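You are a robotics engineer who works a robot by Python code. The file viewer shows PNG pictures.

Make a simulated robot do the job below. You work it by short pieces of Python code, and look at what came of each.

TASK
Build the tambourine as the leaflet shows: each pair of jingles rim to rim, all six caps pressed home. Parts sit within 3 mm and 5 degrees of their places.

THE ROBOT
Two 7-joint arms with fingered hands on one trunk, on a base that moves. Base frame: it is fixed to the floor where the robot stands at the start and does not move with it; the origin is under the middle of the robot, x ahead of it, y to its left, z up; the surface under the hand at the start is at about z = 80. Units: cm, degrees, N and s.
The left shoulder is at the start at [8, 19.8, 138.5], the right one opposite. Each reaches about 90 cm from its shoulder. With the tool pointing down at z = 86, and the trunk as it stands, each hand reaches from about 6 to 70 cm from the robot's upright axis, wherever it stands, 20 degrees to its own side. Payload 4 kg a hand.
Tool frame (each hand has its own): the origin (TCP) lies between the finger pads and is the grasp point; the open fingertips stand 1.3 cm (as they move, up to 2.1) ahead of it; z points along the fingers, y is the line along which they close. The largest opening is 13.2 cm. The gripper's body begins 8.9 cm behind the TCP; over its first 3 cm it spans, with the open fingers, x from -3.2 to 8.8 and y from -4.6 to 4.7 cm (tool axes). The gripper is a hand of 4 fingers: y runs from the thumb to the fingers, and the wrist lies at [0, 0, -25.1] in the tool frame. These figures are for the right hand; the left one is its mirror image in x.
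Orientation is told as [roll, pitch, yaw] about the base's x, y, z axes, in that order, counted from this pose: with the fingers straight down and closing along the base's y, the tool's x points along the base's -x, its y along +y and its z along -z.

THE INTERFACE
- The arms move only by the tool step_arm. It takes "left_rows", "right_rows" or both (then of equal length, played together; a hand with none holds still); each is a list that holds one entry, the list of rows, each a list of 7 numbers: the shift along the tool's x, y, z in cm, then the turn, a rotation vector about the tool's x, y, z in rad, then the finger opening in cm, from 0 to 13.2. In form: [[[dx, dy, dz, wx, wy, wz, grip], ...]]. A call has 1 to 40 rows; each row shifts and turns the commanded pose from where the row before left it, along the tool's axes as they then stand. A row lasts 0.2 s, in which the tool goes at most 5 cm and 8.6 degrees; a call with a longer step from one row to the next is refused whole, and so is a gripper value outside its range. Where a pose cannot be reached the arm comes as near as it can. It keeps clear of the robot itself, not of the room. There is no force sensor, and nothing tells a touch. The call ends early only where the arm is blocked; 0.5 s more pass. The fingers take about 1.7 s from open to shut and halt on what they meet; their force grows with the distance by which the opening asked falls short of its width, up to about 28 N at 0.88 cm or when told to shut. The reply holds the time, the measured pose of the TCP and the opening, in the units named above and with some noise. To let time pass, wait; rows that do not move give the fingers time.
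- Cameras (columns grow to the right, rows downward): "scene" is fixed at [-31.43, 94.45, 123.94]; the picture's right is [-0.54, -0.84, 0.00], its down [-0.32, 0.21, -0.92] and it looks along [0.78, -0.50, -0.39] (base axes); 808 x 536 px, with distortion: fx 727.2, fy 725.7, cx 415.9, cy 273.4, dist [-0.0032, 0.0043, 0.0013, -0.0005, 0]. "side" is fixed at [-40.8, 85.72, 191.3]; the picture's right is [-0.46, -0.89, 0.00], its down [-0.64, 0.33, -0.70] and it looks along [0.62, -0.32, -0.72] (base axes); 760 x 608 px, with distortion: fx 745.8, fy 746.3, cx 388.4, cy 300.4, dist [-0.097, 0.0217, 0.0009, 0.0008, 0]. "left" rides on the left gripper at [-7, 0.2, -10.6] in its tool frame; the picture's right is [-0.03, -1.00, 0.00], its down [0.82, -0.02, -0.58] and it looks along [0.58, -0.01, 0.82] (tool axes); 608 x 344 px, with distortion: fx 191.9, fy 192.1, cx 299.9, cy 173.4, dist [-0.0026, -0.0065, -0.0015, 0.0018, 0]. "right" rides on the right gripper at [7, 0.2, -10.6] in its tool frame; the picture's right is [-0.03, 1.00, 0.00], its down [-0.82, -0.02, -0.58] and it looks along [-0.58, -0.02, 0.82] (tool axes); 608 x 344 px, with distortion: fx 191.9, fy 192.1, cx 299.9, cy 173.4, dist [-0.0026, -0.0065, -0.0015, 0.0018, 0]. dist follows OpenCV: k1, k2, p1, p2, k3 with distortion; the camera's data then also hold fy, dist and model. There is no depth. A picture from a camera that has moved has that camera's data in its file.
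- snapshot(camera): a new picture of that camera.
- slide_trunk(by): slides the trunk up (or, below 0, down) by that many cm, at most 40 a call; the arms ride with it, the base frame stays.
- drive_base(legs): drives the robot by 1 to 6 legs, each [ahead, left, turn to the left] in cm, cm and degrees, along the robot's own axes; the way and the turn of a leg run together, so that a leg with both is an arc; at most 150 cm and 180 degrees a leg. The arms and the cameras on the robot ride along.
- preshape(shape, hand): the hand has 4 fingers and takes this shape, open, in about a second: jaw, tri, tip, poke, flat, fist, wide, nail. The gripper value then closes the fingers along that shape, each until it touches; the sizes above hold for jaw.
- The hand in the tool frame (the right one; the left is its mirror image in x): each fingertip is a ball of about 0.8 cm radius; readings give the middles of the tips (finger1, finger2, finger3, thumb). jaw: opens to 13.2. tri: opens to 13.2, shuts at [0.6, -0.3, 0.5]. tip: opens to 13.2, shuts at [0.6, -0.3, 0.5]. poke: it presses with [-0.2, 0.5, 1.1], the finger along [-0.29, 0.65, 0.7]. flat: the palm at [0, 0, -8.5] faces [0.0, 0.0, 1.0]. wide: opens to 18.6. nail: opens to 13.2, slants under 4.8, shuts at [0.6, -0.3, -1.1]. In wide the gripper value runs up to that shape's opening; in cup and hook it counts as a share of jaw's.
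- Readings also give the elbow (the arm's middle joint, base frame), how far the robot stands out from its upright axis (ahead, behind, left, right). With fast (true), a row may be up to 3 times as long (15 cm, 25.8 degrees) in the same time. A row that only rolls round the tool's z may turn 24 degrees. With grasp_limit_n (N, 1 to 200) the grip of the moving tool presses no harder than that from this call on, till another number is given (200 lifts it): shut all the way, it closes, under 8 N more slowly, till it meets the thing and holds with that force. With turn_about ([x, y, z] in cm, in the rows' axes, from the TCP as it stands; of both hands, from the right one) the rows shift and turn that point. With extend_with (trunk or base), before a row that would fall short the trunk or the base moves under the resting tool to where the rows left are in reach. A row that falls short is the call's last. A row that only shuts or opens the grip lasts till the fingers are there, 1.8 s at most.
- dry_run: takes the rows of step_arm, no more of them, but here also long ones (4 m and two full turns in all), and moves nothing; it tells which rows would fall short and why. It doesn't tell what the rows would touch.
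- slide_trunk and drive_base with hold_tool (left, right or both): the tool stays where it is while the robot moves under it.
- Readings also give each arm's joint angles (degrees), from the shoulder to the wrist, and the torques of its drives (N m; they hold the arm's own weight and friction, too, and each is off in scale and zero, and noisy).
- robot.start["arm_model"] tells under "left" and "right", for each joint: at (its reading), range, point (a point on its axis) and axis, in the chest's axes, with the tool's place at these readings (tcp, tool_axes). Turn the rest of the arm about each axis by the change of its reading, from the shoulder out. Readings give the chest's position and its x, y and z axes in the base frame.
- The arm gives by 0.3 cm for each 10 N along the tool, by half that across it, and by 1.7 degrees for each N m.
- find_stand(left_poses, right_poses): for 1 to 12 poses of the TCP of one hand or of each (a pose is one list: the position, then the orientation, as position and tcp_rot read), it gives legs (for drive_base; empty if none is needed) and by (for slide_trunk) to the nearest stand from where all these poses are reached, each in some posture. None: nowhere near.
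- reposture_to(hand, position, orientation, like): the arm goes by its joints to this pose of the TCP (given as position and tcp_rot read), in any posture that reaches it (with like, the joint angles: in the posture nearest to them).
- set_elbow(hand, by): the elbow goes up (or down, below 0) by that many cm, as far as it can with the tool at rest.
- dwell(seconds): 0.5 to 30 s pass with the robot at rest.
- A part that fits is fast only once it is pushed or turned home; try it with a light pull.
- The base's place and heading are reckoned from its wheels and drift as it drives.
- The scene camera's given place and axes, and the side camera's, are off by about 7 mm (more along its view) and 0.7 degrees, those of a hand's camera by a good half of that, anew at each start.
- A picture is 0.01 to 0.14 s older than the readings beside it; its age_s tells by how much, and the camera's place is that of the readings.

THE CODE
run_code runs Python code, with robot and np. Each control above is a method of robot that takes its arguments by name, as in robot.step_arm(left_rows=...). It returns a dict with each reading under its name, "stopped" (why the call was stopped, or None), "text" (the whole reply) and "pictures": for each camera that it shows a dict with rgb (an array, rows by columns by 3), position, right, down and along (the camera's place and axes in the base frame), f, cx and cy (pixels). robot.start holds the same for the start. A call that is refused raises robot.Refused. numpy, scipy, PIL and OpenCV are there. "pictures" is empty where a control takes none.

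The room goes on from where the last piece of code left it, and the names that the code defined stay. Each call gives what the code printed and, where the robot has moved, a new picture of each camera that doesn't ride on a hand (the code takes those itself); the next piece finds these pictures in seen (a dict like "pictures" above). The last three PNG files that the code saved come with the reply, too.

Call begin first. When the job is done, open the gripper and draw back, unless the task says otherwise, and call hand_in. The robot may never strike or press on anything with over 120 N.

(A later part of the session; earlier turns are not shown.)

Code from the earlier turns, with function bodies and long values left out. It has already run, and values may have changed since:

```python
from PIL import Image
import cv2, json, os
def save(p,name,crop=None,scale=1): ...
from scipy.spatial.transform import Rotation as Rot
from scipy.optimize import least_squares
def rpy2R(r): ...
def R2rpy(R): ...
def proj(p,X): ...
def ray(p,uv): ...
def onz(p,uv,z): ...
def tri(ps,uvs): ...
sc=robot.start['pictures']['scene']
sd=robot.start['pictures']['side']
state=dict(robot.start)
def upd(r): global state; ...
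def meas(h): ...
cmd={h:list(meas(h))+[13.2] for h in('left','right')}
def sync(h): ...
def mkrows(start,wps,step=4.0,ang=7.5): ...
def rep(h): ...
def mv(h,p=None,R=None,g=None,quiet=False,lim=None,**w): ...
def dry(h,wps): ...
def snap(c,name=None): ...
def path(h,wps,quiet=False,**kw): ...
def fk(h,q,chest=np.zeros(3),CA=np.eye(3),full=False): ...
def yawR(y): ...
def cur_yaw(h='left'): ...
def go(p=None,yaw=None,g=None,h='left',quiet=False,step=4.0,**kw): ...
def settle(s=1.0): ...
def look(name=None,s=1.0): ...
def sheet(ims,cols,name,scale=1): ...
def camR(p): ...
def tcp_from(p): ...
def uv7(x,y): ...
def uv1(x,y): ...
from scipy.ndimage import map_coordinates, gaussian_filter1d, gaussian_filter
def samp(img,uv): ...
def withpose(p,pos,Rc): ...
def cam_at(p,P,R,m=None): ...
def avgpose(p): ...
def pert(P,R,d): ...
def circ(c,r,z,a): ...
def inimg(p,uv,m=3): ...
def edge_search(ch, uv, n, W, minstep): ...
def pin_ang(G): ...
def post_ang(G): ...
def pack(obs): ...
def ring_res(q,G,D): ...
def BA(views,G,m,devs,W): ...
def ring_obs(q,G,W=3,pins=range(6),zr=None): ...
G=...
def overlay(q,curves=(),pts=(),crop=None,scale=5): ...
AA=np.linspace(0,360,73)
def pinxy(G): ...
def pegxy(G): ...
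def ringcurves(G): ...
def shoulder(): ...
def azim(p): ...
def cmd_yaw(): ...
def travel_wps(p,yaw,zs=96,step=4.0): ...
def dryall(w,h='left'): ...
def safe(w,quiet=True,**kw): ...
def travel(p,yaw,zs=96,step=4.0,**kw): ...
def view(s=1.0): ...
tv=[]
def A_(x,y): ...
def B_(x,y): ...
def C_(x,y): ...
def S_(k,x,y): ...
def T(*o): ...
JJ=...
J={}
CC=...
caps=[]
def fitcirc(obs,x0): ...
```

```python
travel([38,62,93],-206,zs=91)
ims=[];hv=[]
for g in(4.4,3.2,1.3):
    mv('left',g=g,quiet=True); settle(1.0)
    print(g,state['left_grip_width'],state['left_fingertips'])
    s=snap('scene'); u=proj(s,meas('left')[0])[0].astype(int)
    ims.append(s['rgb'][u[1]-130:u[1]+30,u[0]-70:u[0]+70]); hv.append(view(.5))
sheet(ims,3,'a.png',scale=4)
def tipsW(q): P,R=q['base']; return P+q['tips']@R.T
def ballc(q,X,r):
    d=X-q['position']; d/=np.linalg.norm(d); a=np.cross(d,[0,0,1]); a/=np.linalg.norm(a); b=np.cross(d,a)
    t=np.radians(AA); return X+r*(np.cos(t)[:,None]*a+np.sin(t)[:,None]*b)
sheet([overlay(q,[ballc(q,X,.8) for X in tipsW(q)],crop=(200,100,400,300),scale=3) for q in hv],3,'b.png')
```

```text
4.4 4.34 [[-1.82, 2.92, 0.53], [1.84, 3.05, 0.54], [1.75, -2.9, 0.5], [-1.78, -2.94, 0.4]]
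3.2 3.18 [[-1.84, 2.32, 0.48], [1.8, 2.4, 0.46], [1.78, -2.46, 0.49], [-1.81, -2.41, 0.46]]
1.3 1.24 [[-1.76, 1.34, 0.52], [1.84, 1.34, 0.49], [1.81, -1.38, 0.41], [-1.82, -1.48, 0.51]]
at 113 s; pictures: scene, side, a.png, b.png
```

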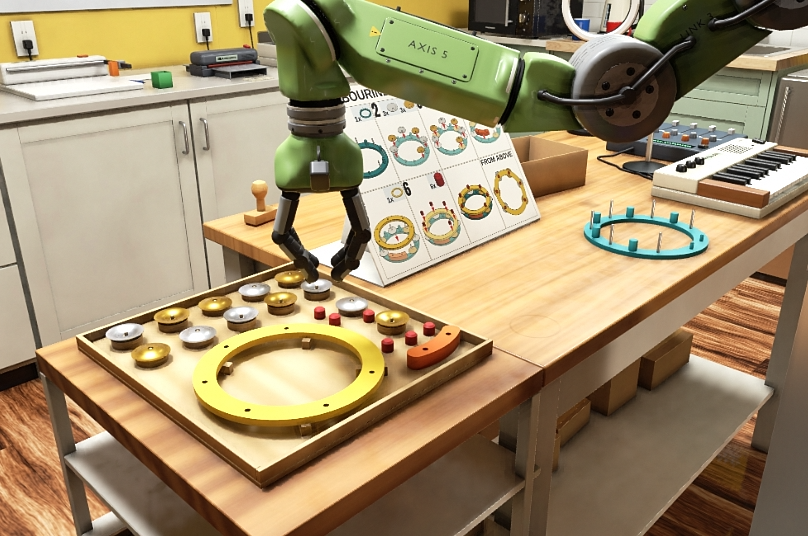

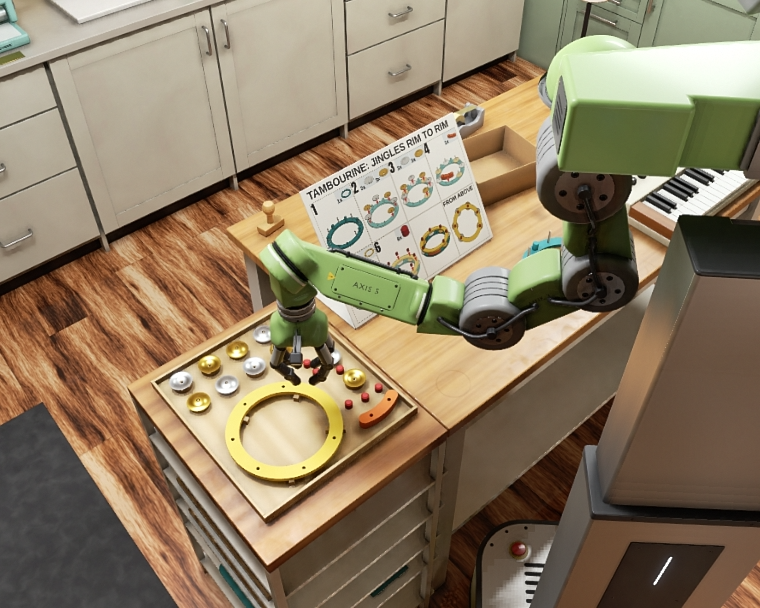

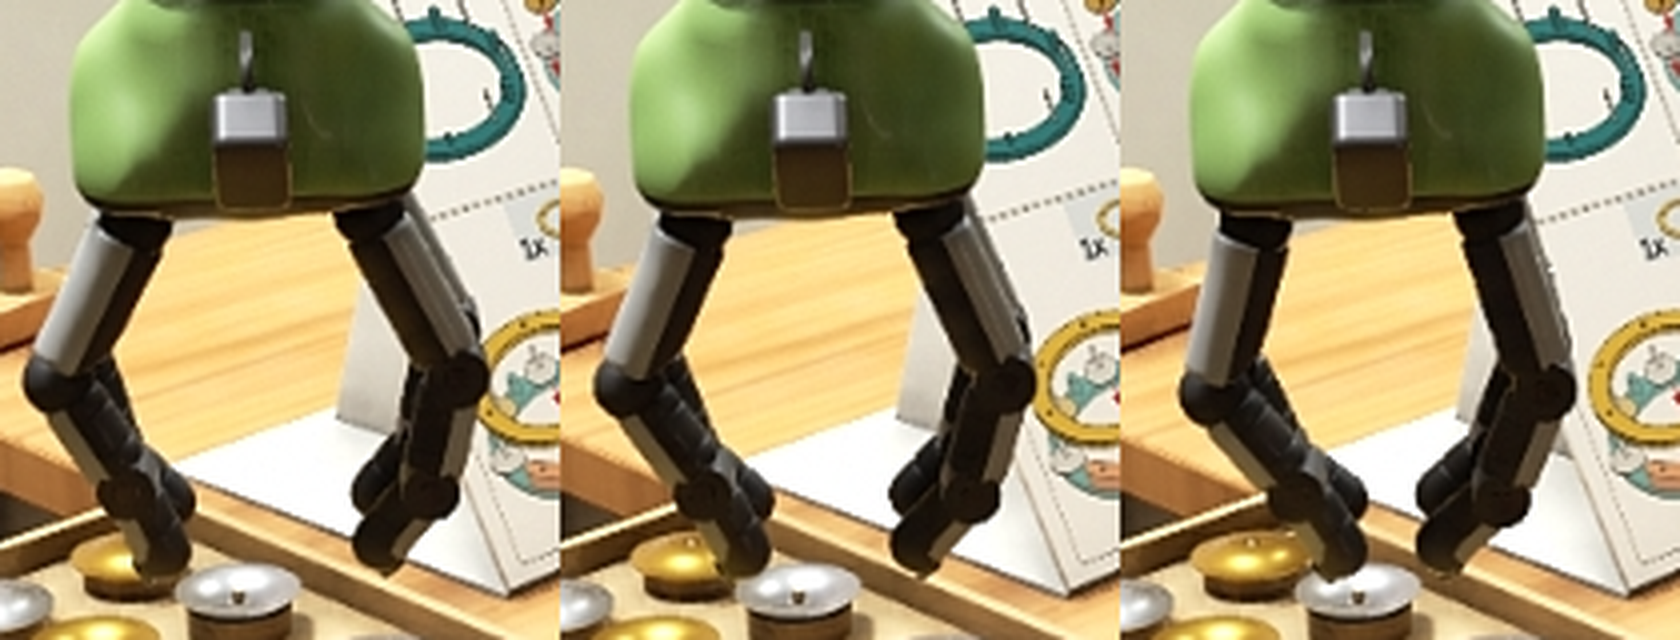

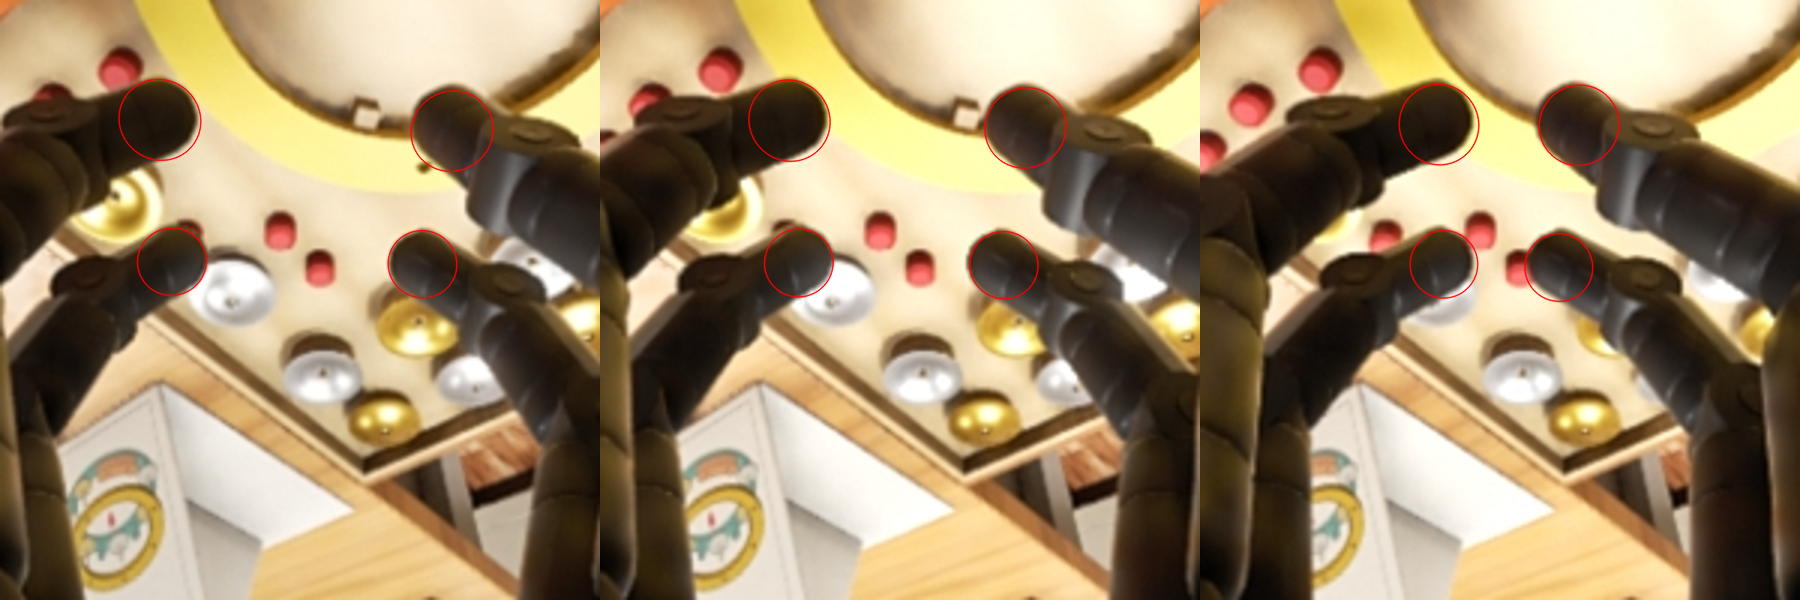

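```python
th=np.radians(14.1); U=np.array([np.cos(th),np.sin(th)]); V=np.array([-np.sin(th),np.cos(th)])
def uvw(p): p=np.array(p); return np.array([p[...,:2]@U,p[...,:2]@V]).T
def ortho(q,c,z,half,res=20,grid=None,ax=None):
    # image up = ax direction (default +x), image left = 90deg ccw
    ax=np.array([1.,0]) if ax is None else ax; ay=np.array([-ax[1],ax[0]])
    n=int(2*half*res); t=half-(np.arange(n)+.5)/res
    XY=np.array(c[:2])+t[:,None,None]*ax+t[None,:,None]*ay
    X=np.concatenate([XY,np.full((n,n,1),z)],2).reshape(-1,3)
    uv=proj(q,X); uv[((X-q['position'])@q['along'])<1]=-100
    uv=uv.reshape(n,n,2).astype(np.float32)
    im=cv2.remap(q['rgb'],uv[...,0],uv[...,1],cv2.INTER_CUBIC)
    if grid:
        ca,cb=np.array(c[:2])@ax,np.array(c[:2])@ay
        for g in np.arange(np.ceil((ca-half)/grid)*grid,ca+half,grid):
            r=int((ca+half-g)*res); im[r:r+1,::4]=(0,0,255); cv2.putText(im,'%g'%g,(2,r-2),0,.4,(0,0,255),1)
        for g in np.arange(np.ceil((cb-half)/grid)*grid,cb+half,grid):
            r=int((cb+half-g)*res); im[::4,r:r+1]=(0,0,255); cv2.putText(im,'%g'%g,(r+2,12),0,.4,(0,0,255),1)
    return im
c=57*U+53*V
sheet([ortho(tv[k],c,81.8,22,20,5,U) for k in(0,2,4,6)],2,'a.png')
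```

```text
at 113 s; pictures: a.png
```

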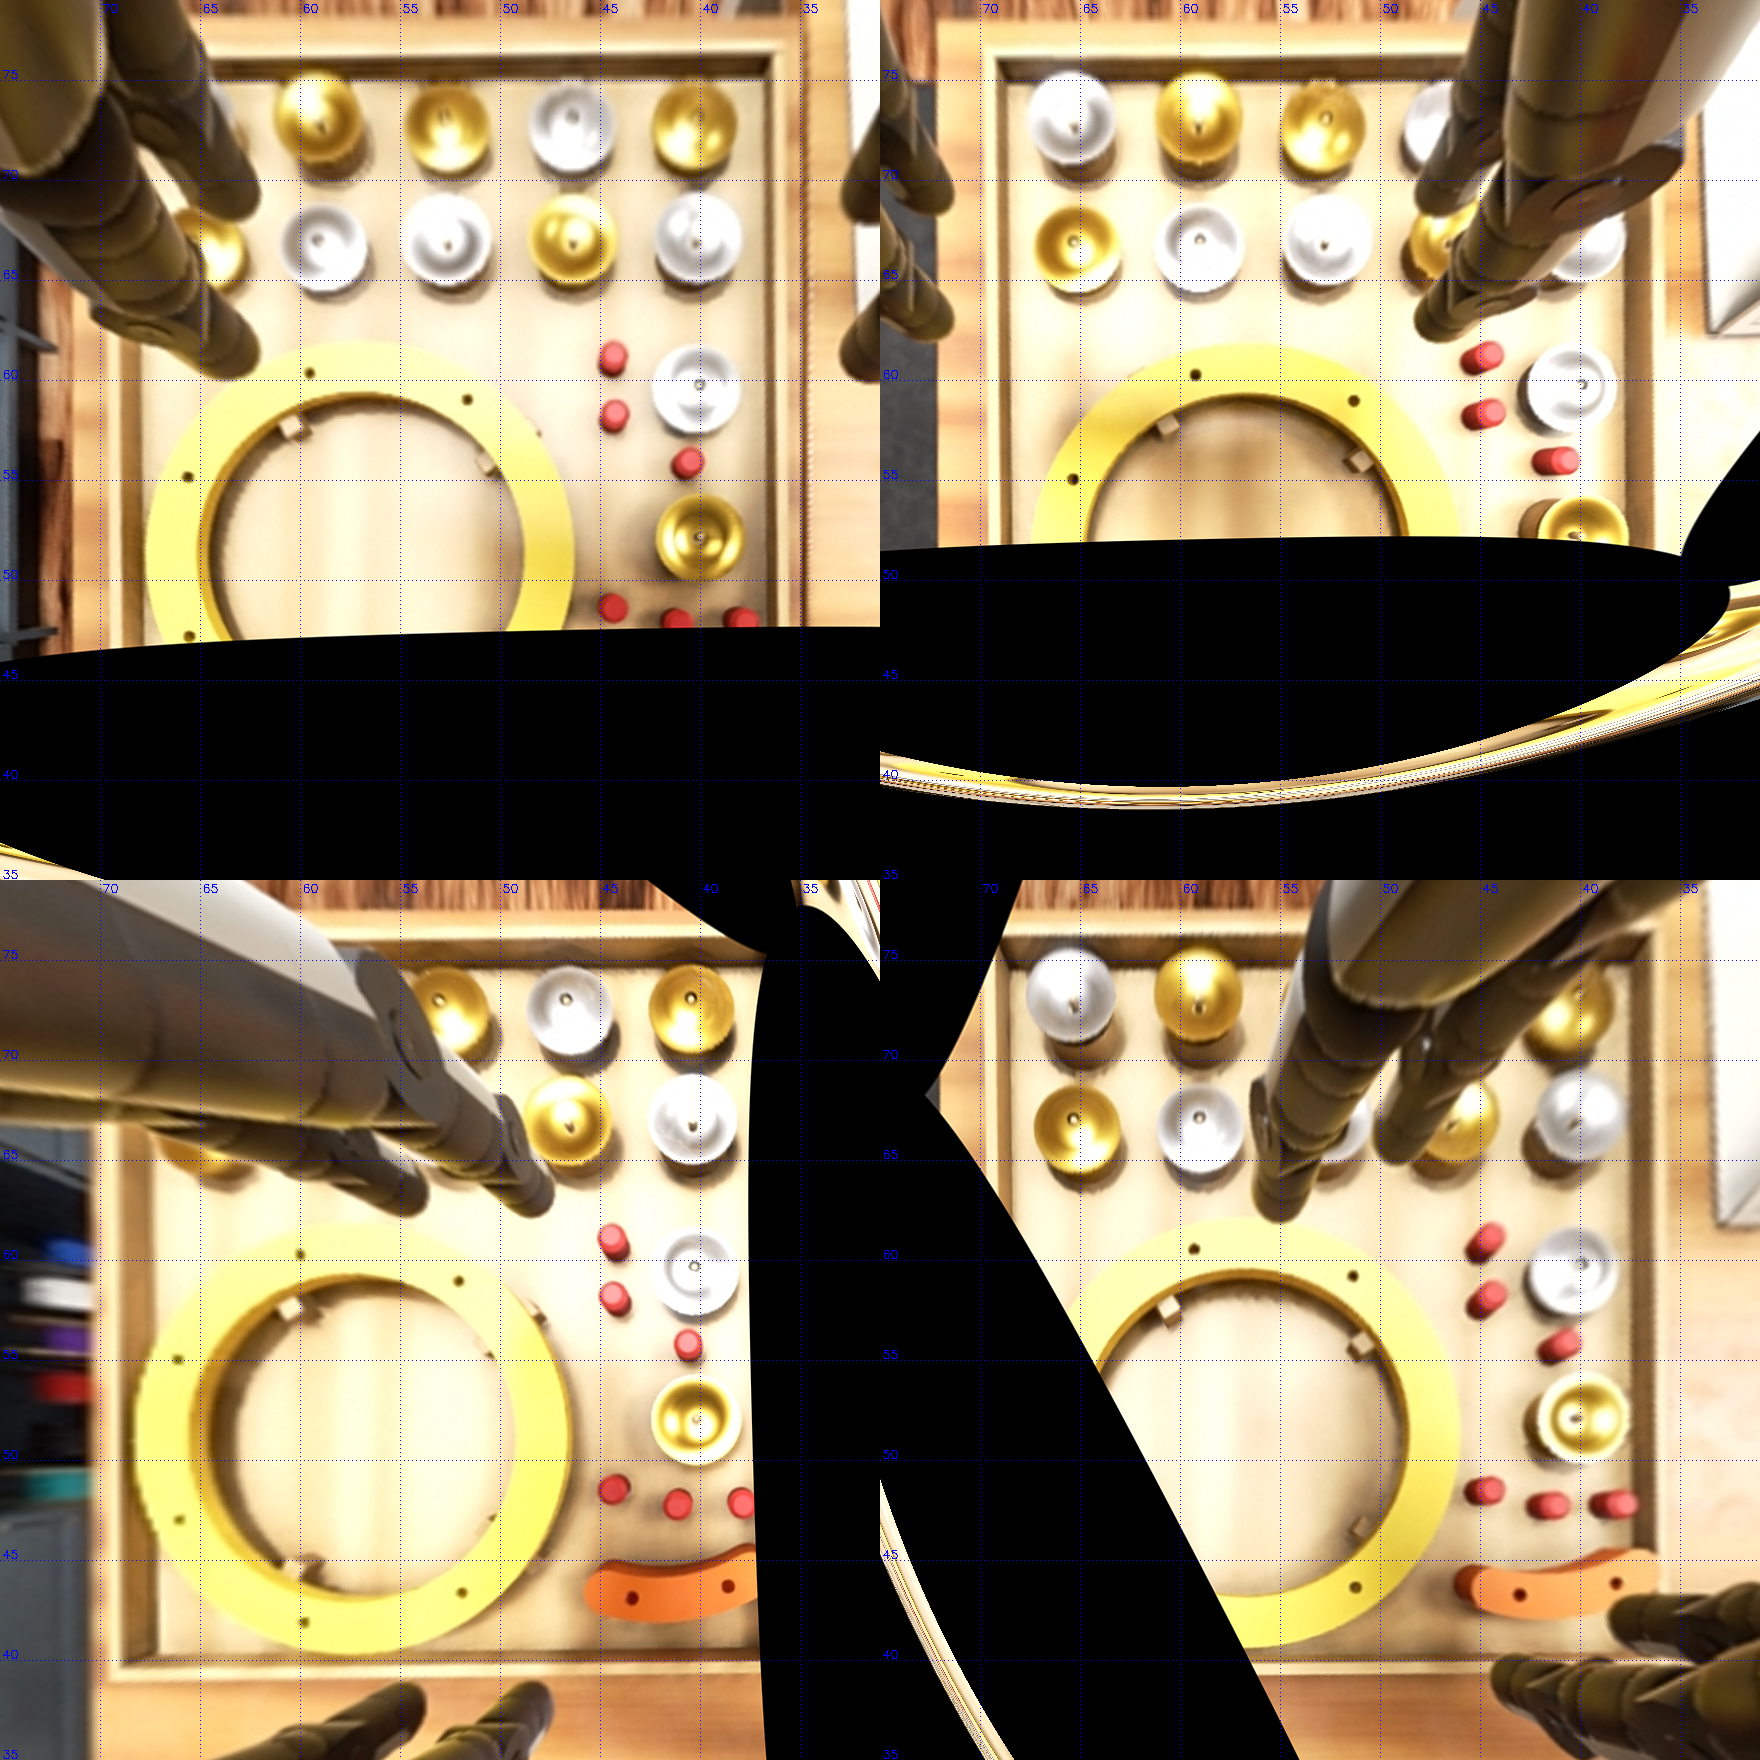

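```python
cmd['left'][1]=Rot.from_rotvec(np.radians([0,.25,-.1])).as_matrix()@cmd['left'][1]
def rebase(P,R=None):
    cmd['left'][0]=np.array(P,float)
    if R is not None: cmd['left'][1]=R
rebase(np.mean([q['base'][0] for q in hv],0))
RJ=2.22
JZ={k:(82.13 if k[1]=='b' else 81.5) for k in J}
J['gd2']=np.r_[72.8*U+40.25*V,82.1]; J['sb1']=np.r_[66.7*U+40.25*V,81.65]
def gradedge(img,uv,n,W):
    t=np.arange(-W-1.5,W+1.51,0.25)
    pr=samp(img,uv[:,None,:]+t[None,:,None]*n[:,None,:])
    g=np.linalg.norm(gaussian_filter1d(pr,2.0,axis=1,order=1)*4,axis=2)
    gg=g*np.exp(-.5*(t/W)**2); gg[:,np.abs(t)>W]=-1e9
    k=gg.argmax(1); i=np.arange(len(k)); a,b,c=g[i,k-1],g[i,k],g[i,k+1]
    den=a-2*b+c; off=t[k]+0.25*np.where(den<-1e-6,0.5*(a-c)/np.where(den<-1e-6,den,-1),0)
    return off,(b>8)&(b>=a)&(b>=c),b
def disc(x,r,A):
    Rr=Rot.from_rotvec(np.radians([x[3],x[4],0])).as_matrix()
    return x[:3]+circ([0,0],r,0,A)@Rr.T
def fingermask(q,uv,mg=2.5):
    # True where not covered by finger (ball + distal links approx)
    P,R=q['base']; ok=np.ones(len(uv),bool)
    for t in q['tips']:
        sy=np.sign(t[1])
        for s in np.linspace(0,5,11):
            X=P+R@(t+s*np.array([0,sy*.5,-.87])); d=(X-q['position'])@q['along']
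            ok&=np.linalg.norm(uv-proj(q,X)[0],axis=1)>(0.8+.08*s)*q['f']/d+mg
    return ok
def fitdisc(q,x0,sig,r=None,Ws=(5,3,2,1.5),mask=True,verbose=False):
    r=RJ if r is None else r
    x=np.array(x0,float); img=q['rgb'].astype(float); A=np.arange(0,360,4.)
    for W in Ws:
        uv=proj(q,disc(x,r,A)); T_=proj(q,disc(x,r,A+.5))-uv; T_/=np.linalg.norm(T_,axis=1,keepdims=True); n=np.stack([T_[:,1],-T_[:,0]],1)
        off,ok,b=gradedge(img,uv,n,W); e=uv+off[:,None]*n; ok&=inimg(q,e)
        if mask: ok&=fingermask(q,uv)
        def f(y):
            a=((proj(q,disc(y,r,A[ok]))-e[ok])*n[ok]).sum(1)/.3
            return np.r_[np.sign(a)*np.sqrt(np.log1p(a*a)),(y-x0)/sig]
        s=least_squares(f,x); x=s.x
    res=((proj(q,disc(x,r,A[ok]))-e[ok])*n[ok]).sum(1)
    return x,int(ok.sum()),float(np.median(abs(res)))
def showdisc(q,x,r=None,half=55,scale=6,extra=()):
    u=proj(q,x[:3])[0].astype(int)
    return overlay(q,[disc(x,r or RJ,AA)]+list(extra),pts=[x[:3]],crop=(u[0]-half,u[1]-half,u[0]+half,u[1]+half),scale=scale)
mv('left',g=4.1,quiet=True)
k='gb1'
travel([*J[k][:2],86],-166,zs=90)
q=view(); rep('left')
x,n,m=fitdisc(q,np.r_[J[k][:2],JZ[k],0,0],np.array([.5,.5,.05,.3,.3])); print(x,n,m,J[k],q['base'][0])
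save(showdisc(q,x,half=80),'a.png')
```

```text
left t 116.4 p [40.63 51.39 86.02] rpy [0.1, 0.2, -166.1] err [-0.07 -0.17  0.02] rot [-0.05 -0.22 -0.1 ] grip 4.05 q [71.6, -30.6, 55.3, 72.7, 41.2, -120.2, -75.5]
[40.7  51.48 82.03  0.13  0.04] 65 0.09833702086598801 [40.7  51.56 81.65] [40.64 51.43 86.01]
at 116 s; pictures: scene, side, a.png
```

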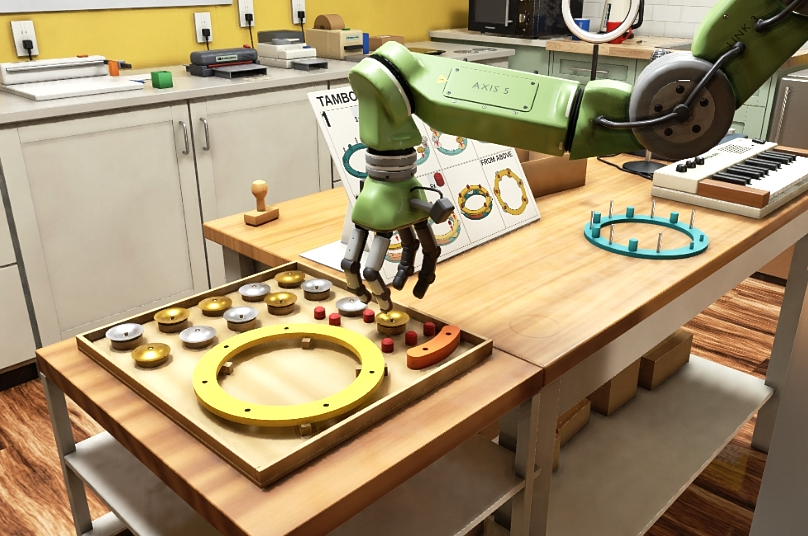

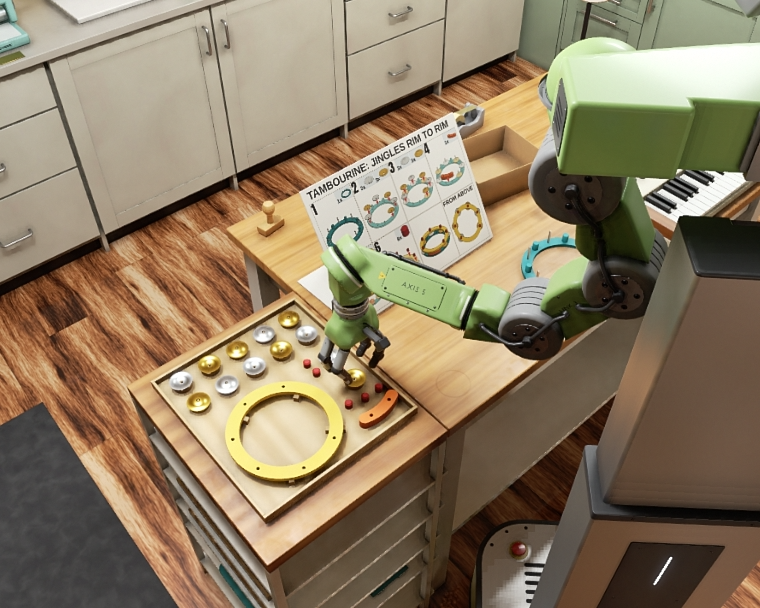

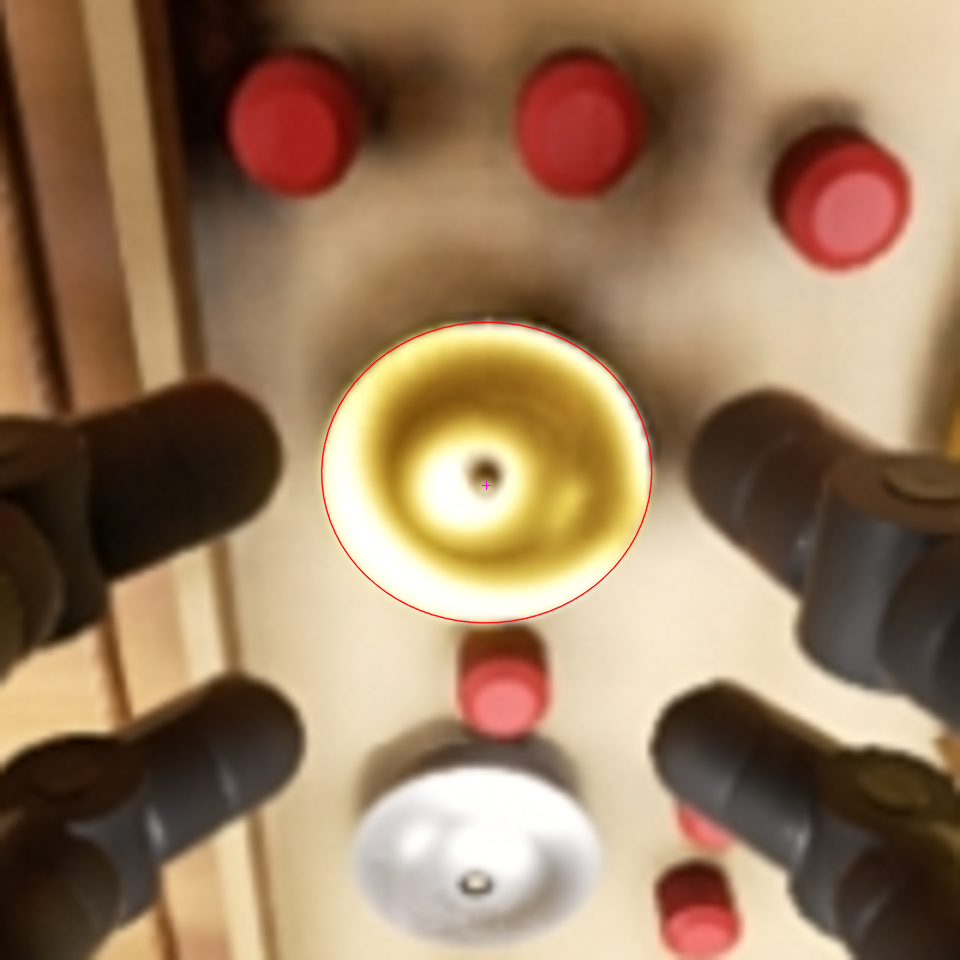

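```python
def rel(d,step=1.0,g=None,**kw):
    w=dict(p=cmd['left'][0]+np.array(d,float),step=step)
    if g is not None: w['g']=g
    return path('left',[w],quiet=True,**kw)
def intool(q,X): P,R=q['base']; return (np.array(X)-P)@R
d=x[:3]+[0,0,.5]-q['base'][0]; print(d)
rel([d[0],d[1],-1]); rel([0,0,d[2]+1],.8)
q=view(); rep('left')
x,n,m=fitdisc(q,np.r_[x[:3],0,0],np.array([.5,.5,.1,.3,.3])); print(x,n,m,intool(q,x[:3]))
save(showdisc(q,x,half=80),'a.png')
```

```text
[ 0.06  0.06 -3.49]
left t 119.2 p [40.62 51.57 82.55] rpy [0.1, 0.2, -166.0] err [-0.14 -0.05  0.04] rot [-0.05 -0.22 -0.  ] grip 4.05 q [71.7, -27.7, 50.0, 70.2, 37.3, -113.0, -79.6]
[40.7  51.58 82.03  0.03 -0.13] 59 0.09337511471969381 [0.03 0.04 0.56]
at 119 s; pictures: scene, side, a.png
```

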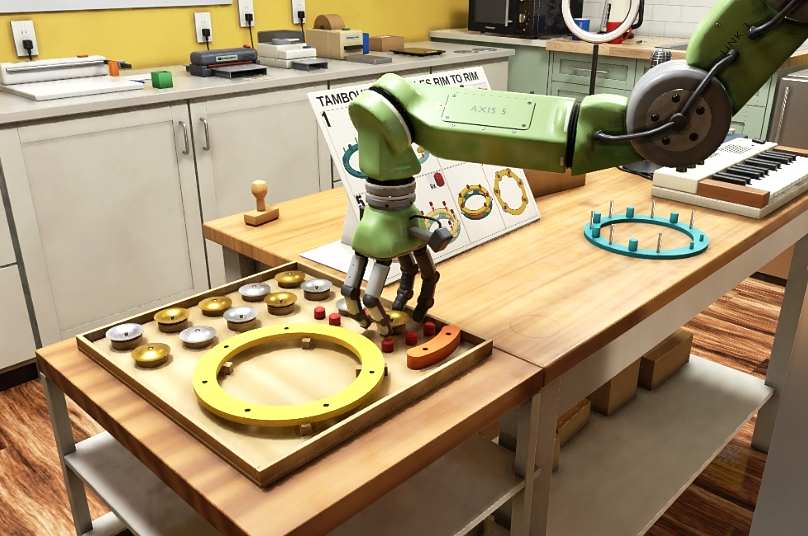

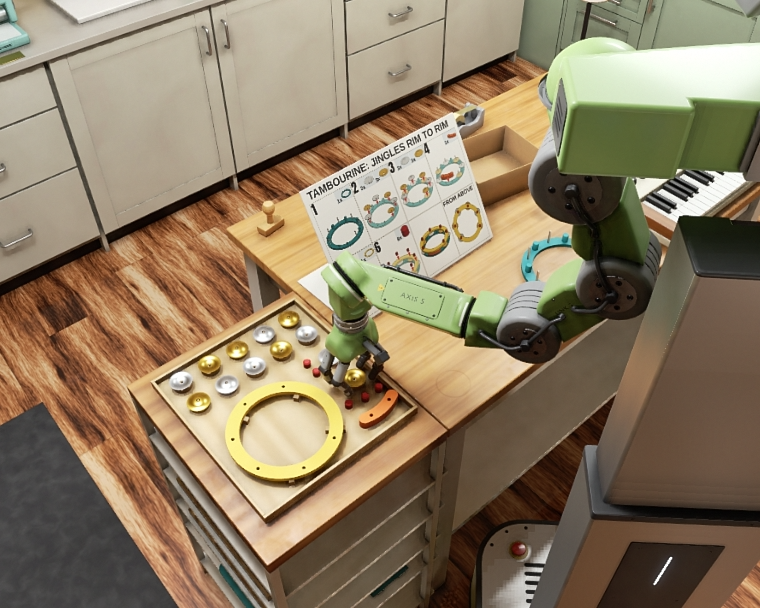

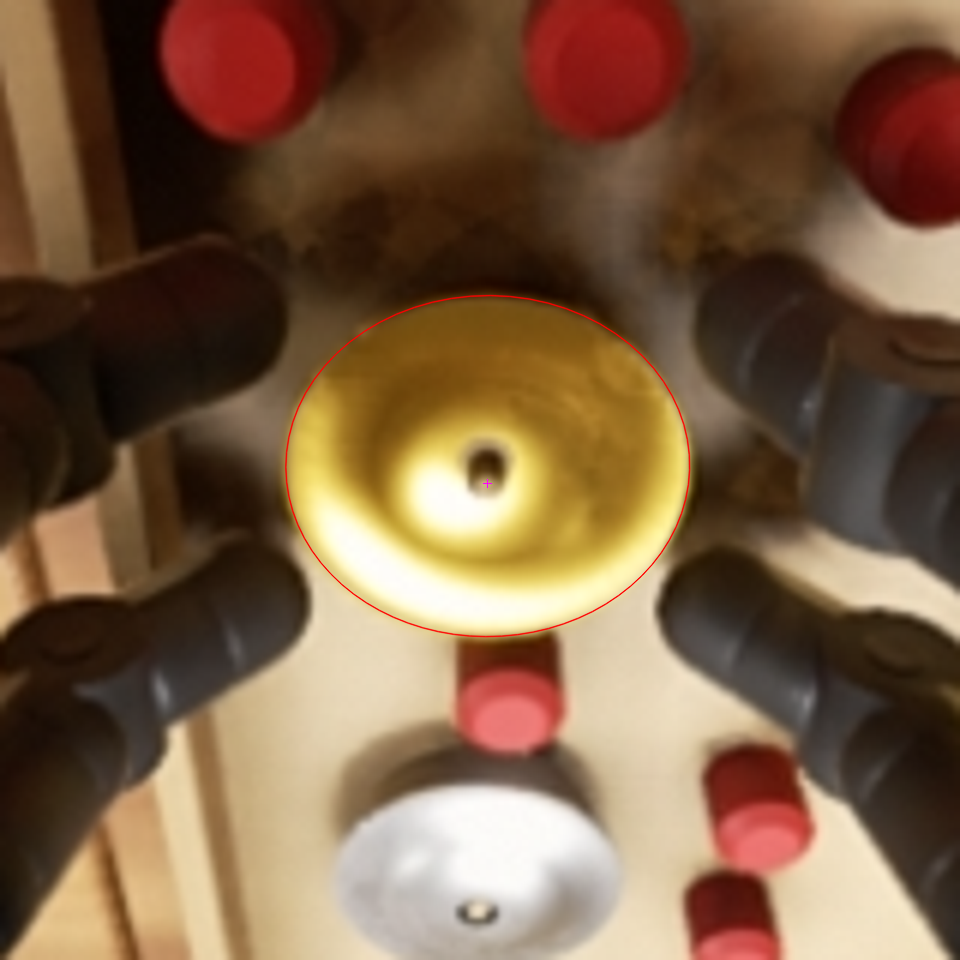

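```python
mv('left',g=2.2,lim=6,quiet=True); q1=view(); print(state['left_grip_width'],state['left_fingertips'])
x1,n,m=fitdisc(q1,np.r_[x[:3],0,0],np.array([.5,.5,.3,5,5])); print(x1,n,m,intool(q1,x1[:3]))
rel([0,0,1.2],.4); rel([0,0,3],1.0)
q=view(); print(state['left_grip_width'],state['left_fingertips'])
def fitheld(q,r=None):
    P,R=q['base']; x,n,m=fitdisc(q,np.r_[P+R@[0,0,.5],0,0],np.array([.3,.3,.3,5,5]),r=r); return x,intool(q,x[:3]),n,m
x2,ht,n,m=fitheld(q); print(x2,ht,n,m)
sheet([showdisc(q1,x1,half=70),showdisc(q,x2,half=70)],2,'a.png')
```

```text
2.12 [[-1.81, 1.87, 0.39], [1.82, 1.74, 0.55], [1.77, -1.7, 0.5], [-1.81, -1.73, 0.51]]
[40.93 51.68 81.94  1.34  1.23] 7 0.025285931043471238 [0.26 0.01 0.6 ]
2.33 [[-1.81, 1.85, 0.49], [1.79, 1.95, 0.51], [1.78, -1.96, 0.49], [-1.8, -1.9, 0.51]]
[40.8  51.35 86.23  2.54  6.93] [0.07 0.08 0.45] 5 0.10771302095220975
at 124 s; pictures: scene, side, a.png
```

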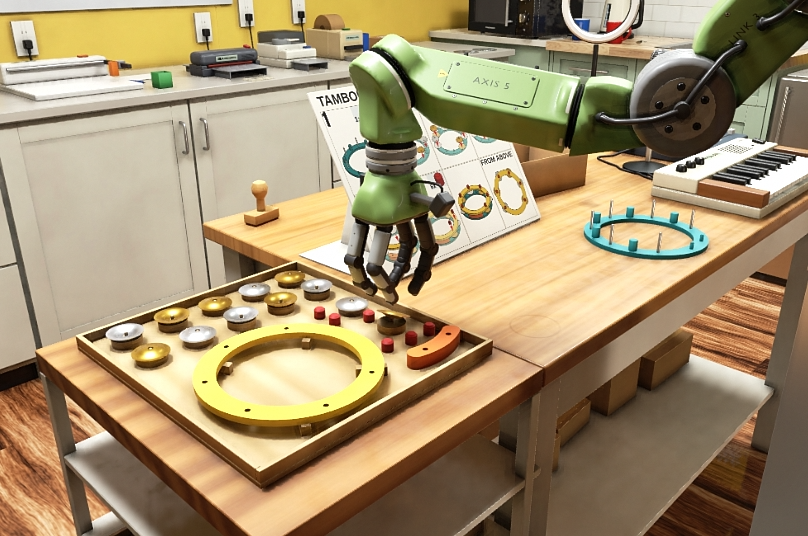

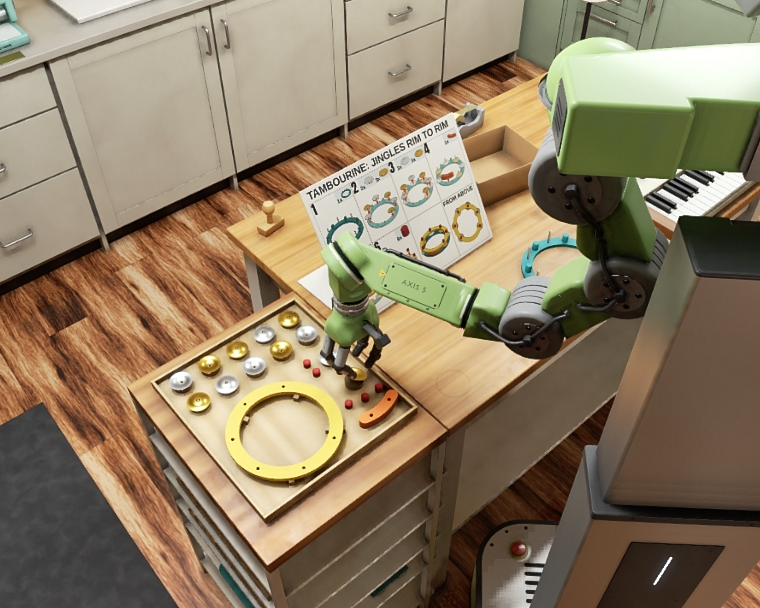

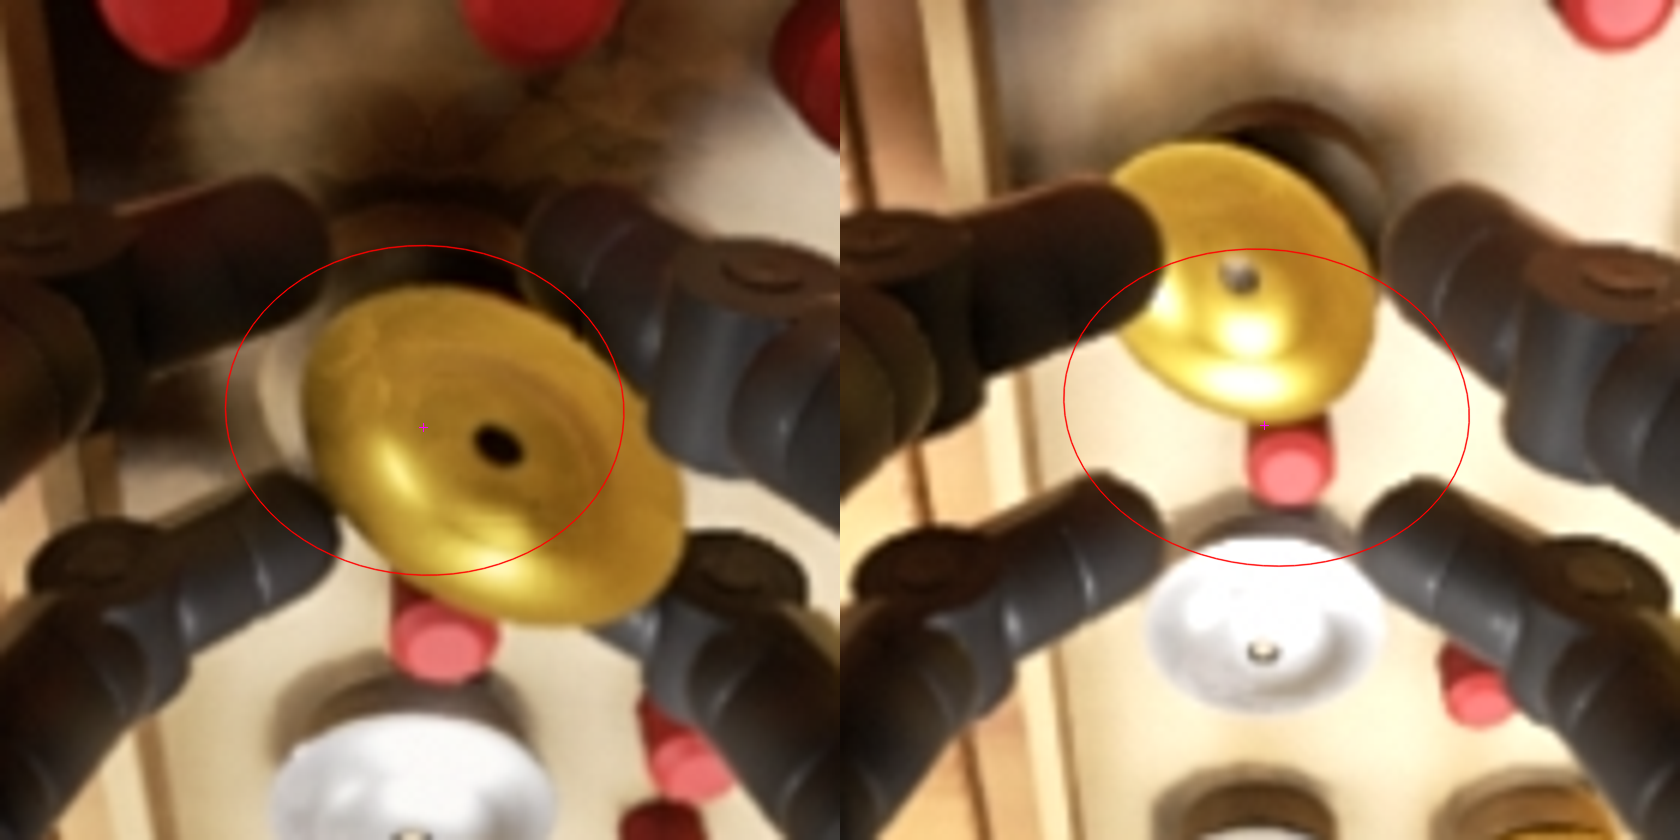

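```python
def fixedzoom(X,name=None,hw=(45,35),scale=10,pics=None):
    out=[]
    for c in('scene','side'):
        s=pics[c] if pics else snap(c); u=proj(FIX[c],X)[0].astype(int)
        out.append(np.array(Image.fromarray(s['rgb']).crop((u[0]-hw[0],u[1]-hw[1],u[0]+hw[0],u[1]+hw[1])).resize((2*hw[0]*scale,2*hw[1]*scale),Image.BICUBIC)))
    if name: sheet(out,2,name)
    return out
# calibrate the fixed cameras on known points
def calfix(p,pts):
    X=np.array([a for a,b in pts]);uv=np.array([b for a,b in pts],float); Rc=camR(p)
    def mk(x): return withpose(p,p['position']+x[:3],Rot.from_rotvec(np.radians(x[3:])).as_matrix()@Rc)
    s=least_squares(lambda x:np.r_[(proj(mk(x),X)-uv).ravel()/.5,x/1.0],np.zeros(6)); print(s.x,np.abs(s.fun[:-6]).max()*.5); return mk(s.x)
YH=[[44.41,64.34,82.42],[43.78,72.06,82.43],[37.42,76.58,82.44],[26.52,67.59,82.4],[29.79,60.53,82.37]]
pt=np.c_[pinxy(G),np.full(6,84.1)]
FIX={'scene':calfix(sc,list(zip(YH,[(60+x/3-.5,250+y/3-.5) for x,y in[(679,234),(499,290),(434,396),(798,465),(935,366)]]))+[(pt[0],(660,233.5)),(pt[5],(693,210)),(pt[4],(654,202)),(J['sd2'],(60+412/3-.5,250+241/3-.5))]),
 'side':calfix(sd,list(zip(YH,[(140+x/4-.5,280+y/4-.5) for x,y in[(573,426),(420,496),(371,638),(655,750),(777,631)]]))+[(J['sd2'],(140+346/4-.5,280+409/4-.5)),(J['sd3'],(140+493/4-.5,280+207/4-.5))])}
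fixedzoom(J['gb1']+[0,0,1.5],'a.png')
q=view(.5); save(q,'b.png',crop=(220,60,380,200),scale=6)
```

```text
[ 0.24 -1.   -1.03 -0.13  0.09  0.45] 1.0125236329814982
[ 0.11 -0.44  0.27 -0.01 -0.33  0.37] 0.3881909569618074
at 125 s; pictures: scene, side, a.png, b.png
```

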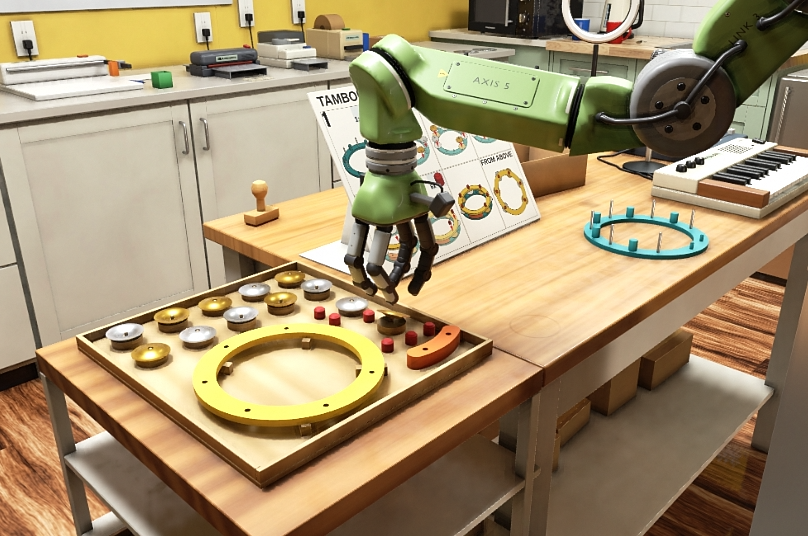

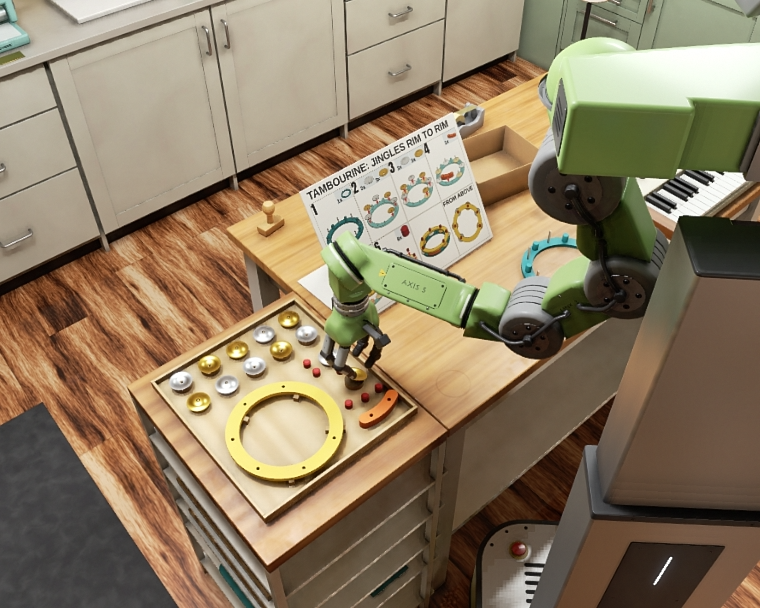

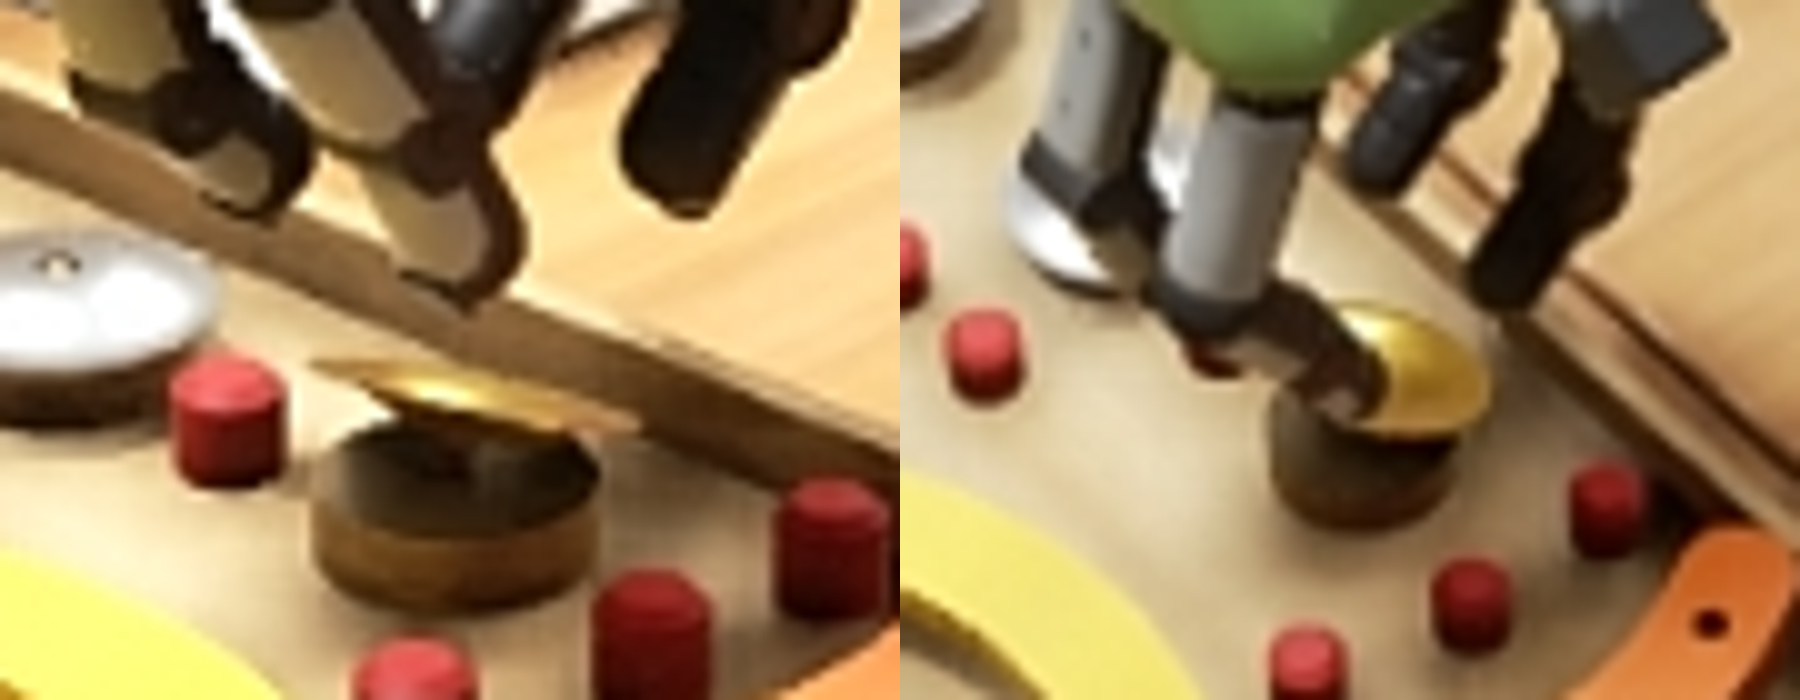

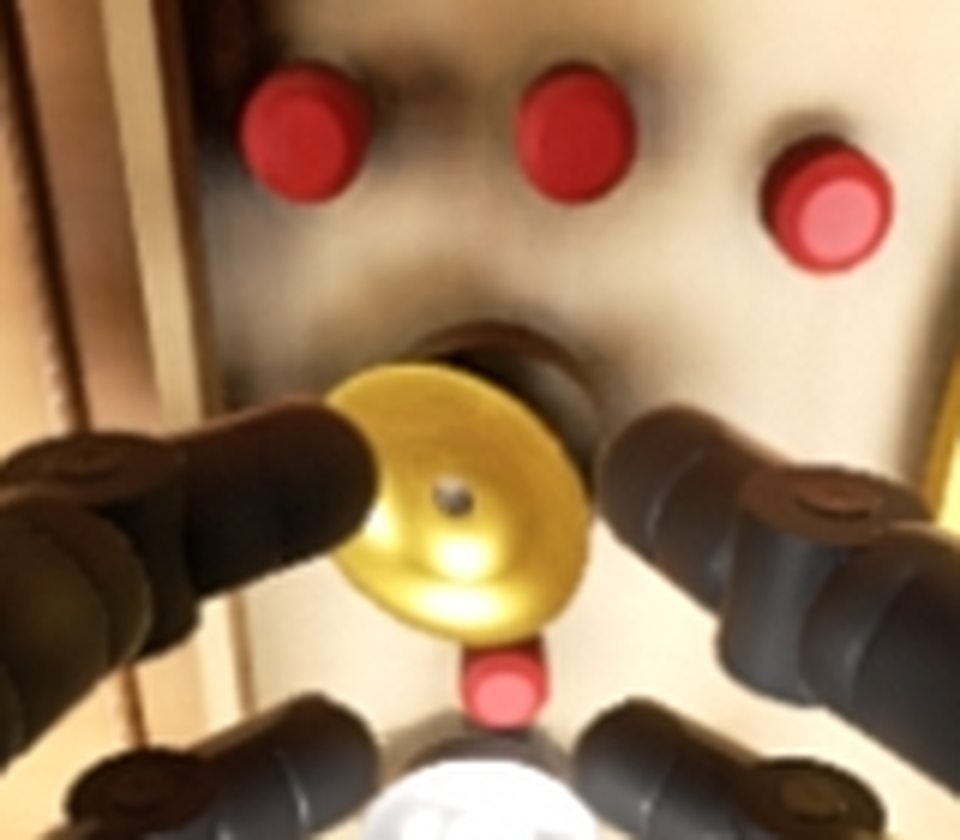

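```python
rel([0,0,5],2.5)
travel([38,60,93],-206,zs=91)
ims=[];hv=[]
for sh in('tri','tip','nail'):
    upd(robot.preshape(shape=sh,hand='left')); cmd['left'][2]=13.2
    for g in(5.5,4.3,1.3):
        mv('left',g=g,quiet=True); settle(1.0)
        print(sh,g,state['left_grip_width'],state['left_fingertips'])
        s=snap('scene'); u=proj(FIX['scene'],meas('left')[0])[0].astype(int)
        ims.append(s['rgb'][u[1]-100:u[1]+30,u[0]-70:u[0]+70]); hv.append(view(.5))
sheet(ims,3,'a.png',scale=3.5)
sheet([overlay(q,[ballc(q,X,.8) for X in tipsW(q)],crop=(180,90,420,290),scale=2.2) for q in hv],3,'b.png')
```

```text
tri 5.5 5.48 [[-1.78, 3.47, 0.53], [1.81, 3.49, 0.5], [1.78, -3.58, 0.47], [-1.87, -3.48, 0.53]]
tri 4.3 4.37 [[-1.81, 2.85, 0.51], [1.82, 3.0, 0.46], [1.76, -2.88, 0.56], [-1.86, -2.99, 0.55]]
tri 1.3 1.2 [[-1.81, 1.42, 0.5], [1.82, 1.43, 0.57], [1.72, -1.36, 0.48], [-1.82, -1.5, 0.46]]
tip 5.5 5.51 [[-1.76, 3.46, 0.4], [1.82, 3.45, 0.53], [1.77, -3.57, 0.48], [-1.86, -3.59, 0.54]]
tip 4.3 4.37 [[-1.78, 3.02, 0.51], [1.7, 2.88, 0.47], [1.8, -2.84, 0.51], [-1.82, -2.95, 0.53]]
tip 1.3 1.36 [[-1.76, 1.36, 0.52], [1.81, 1.41, 0.5], [1.78, -1.36, 0.49], [-1.79, -1.42, 0.49]]
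nail 5.5 5.49 [[-1.8, 3.42, -0.65], [1.72, 3.54, -0.64], [1.76, -3.63, -0.61], [-1.8, -3.66, -0.59]]
nail 4.3 4.22 [[-1.81, 3.0, -1.04], [1.76, 3.05, -1.14], [1.82, -2.93, -1.14], [-1.8, -3.03, -1.16]]
nail 1.3 1.3 [[-1.81, 1.32, -1.07], [1.74, 1.45, -1.06], [1.82, -1.36, -1.03], [-1.82, -1.45, -1.09]]
at 158 s; pictures: scene, side, a.png, b.png
```

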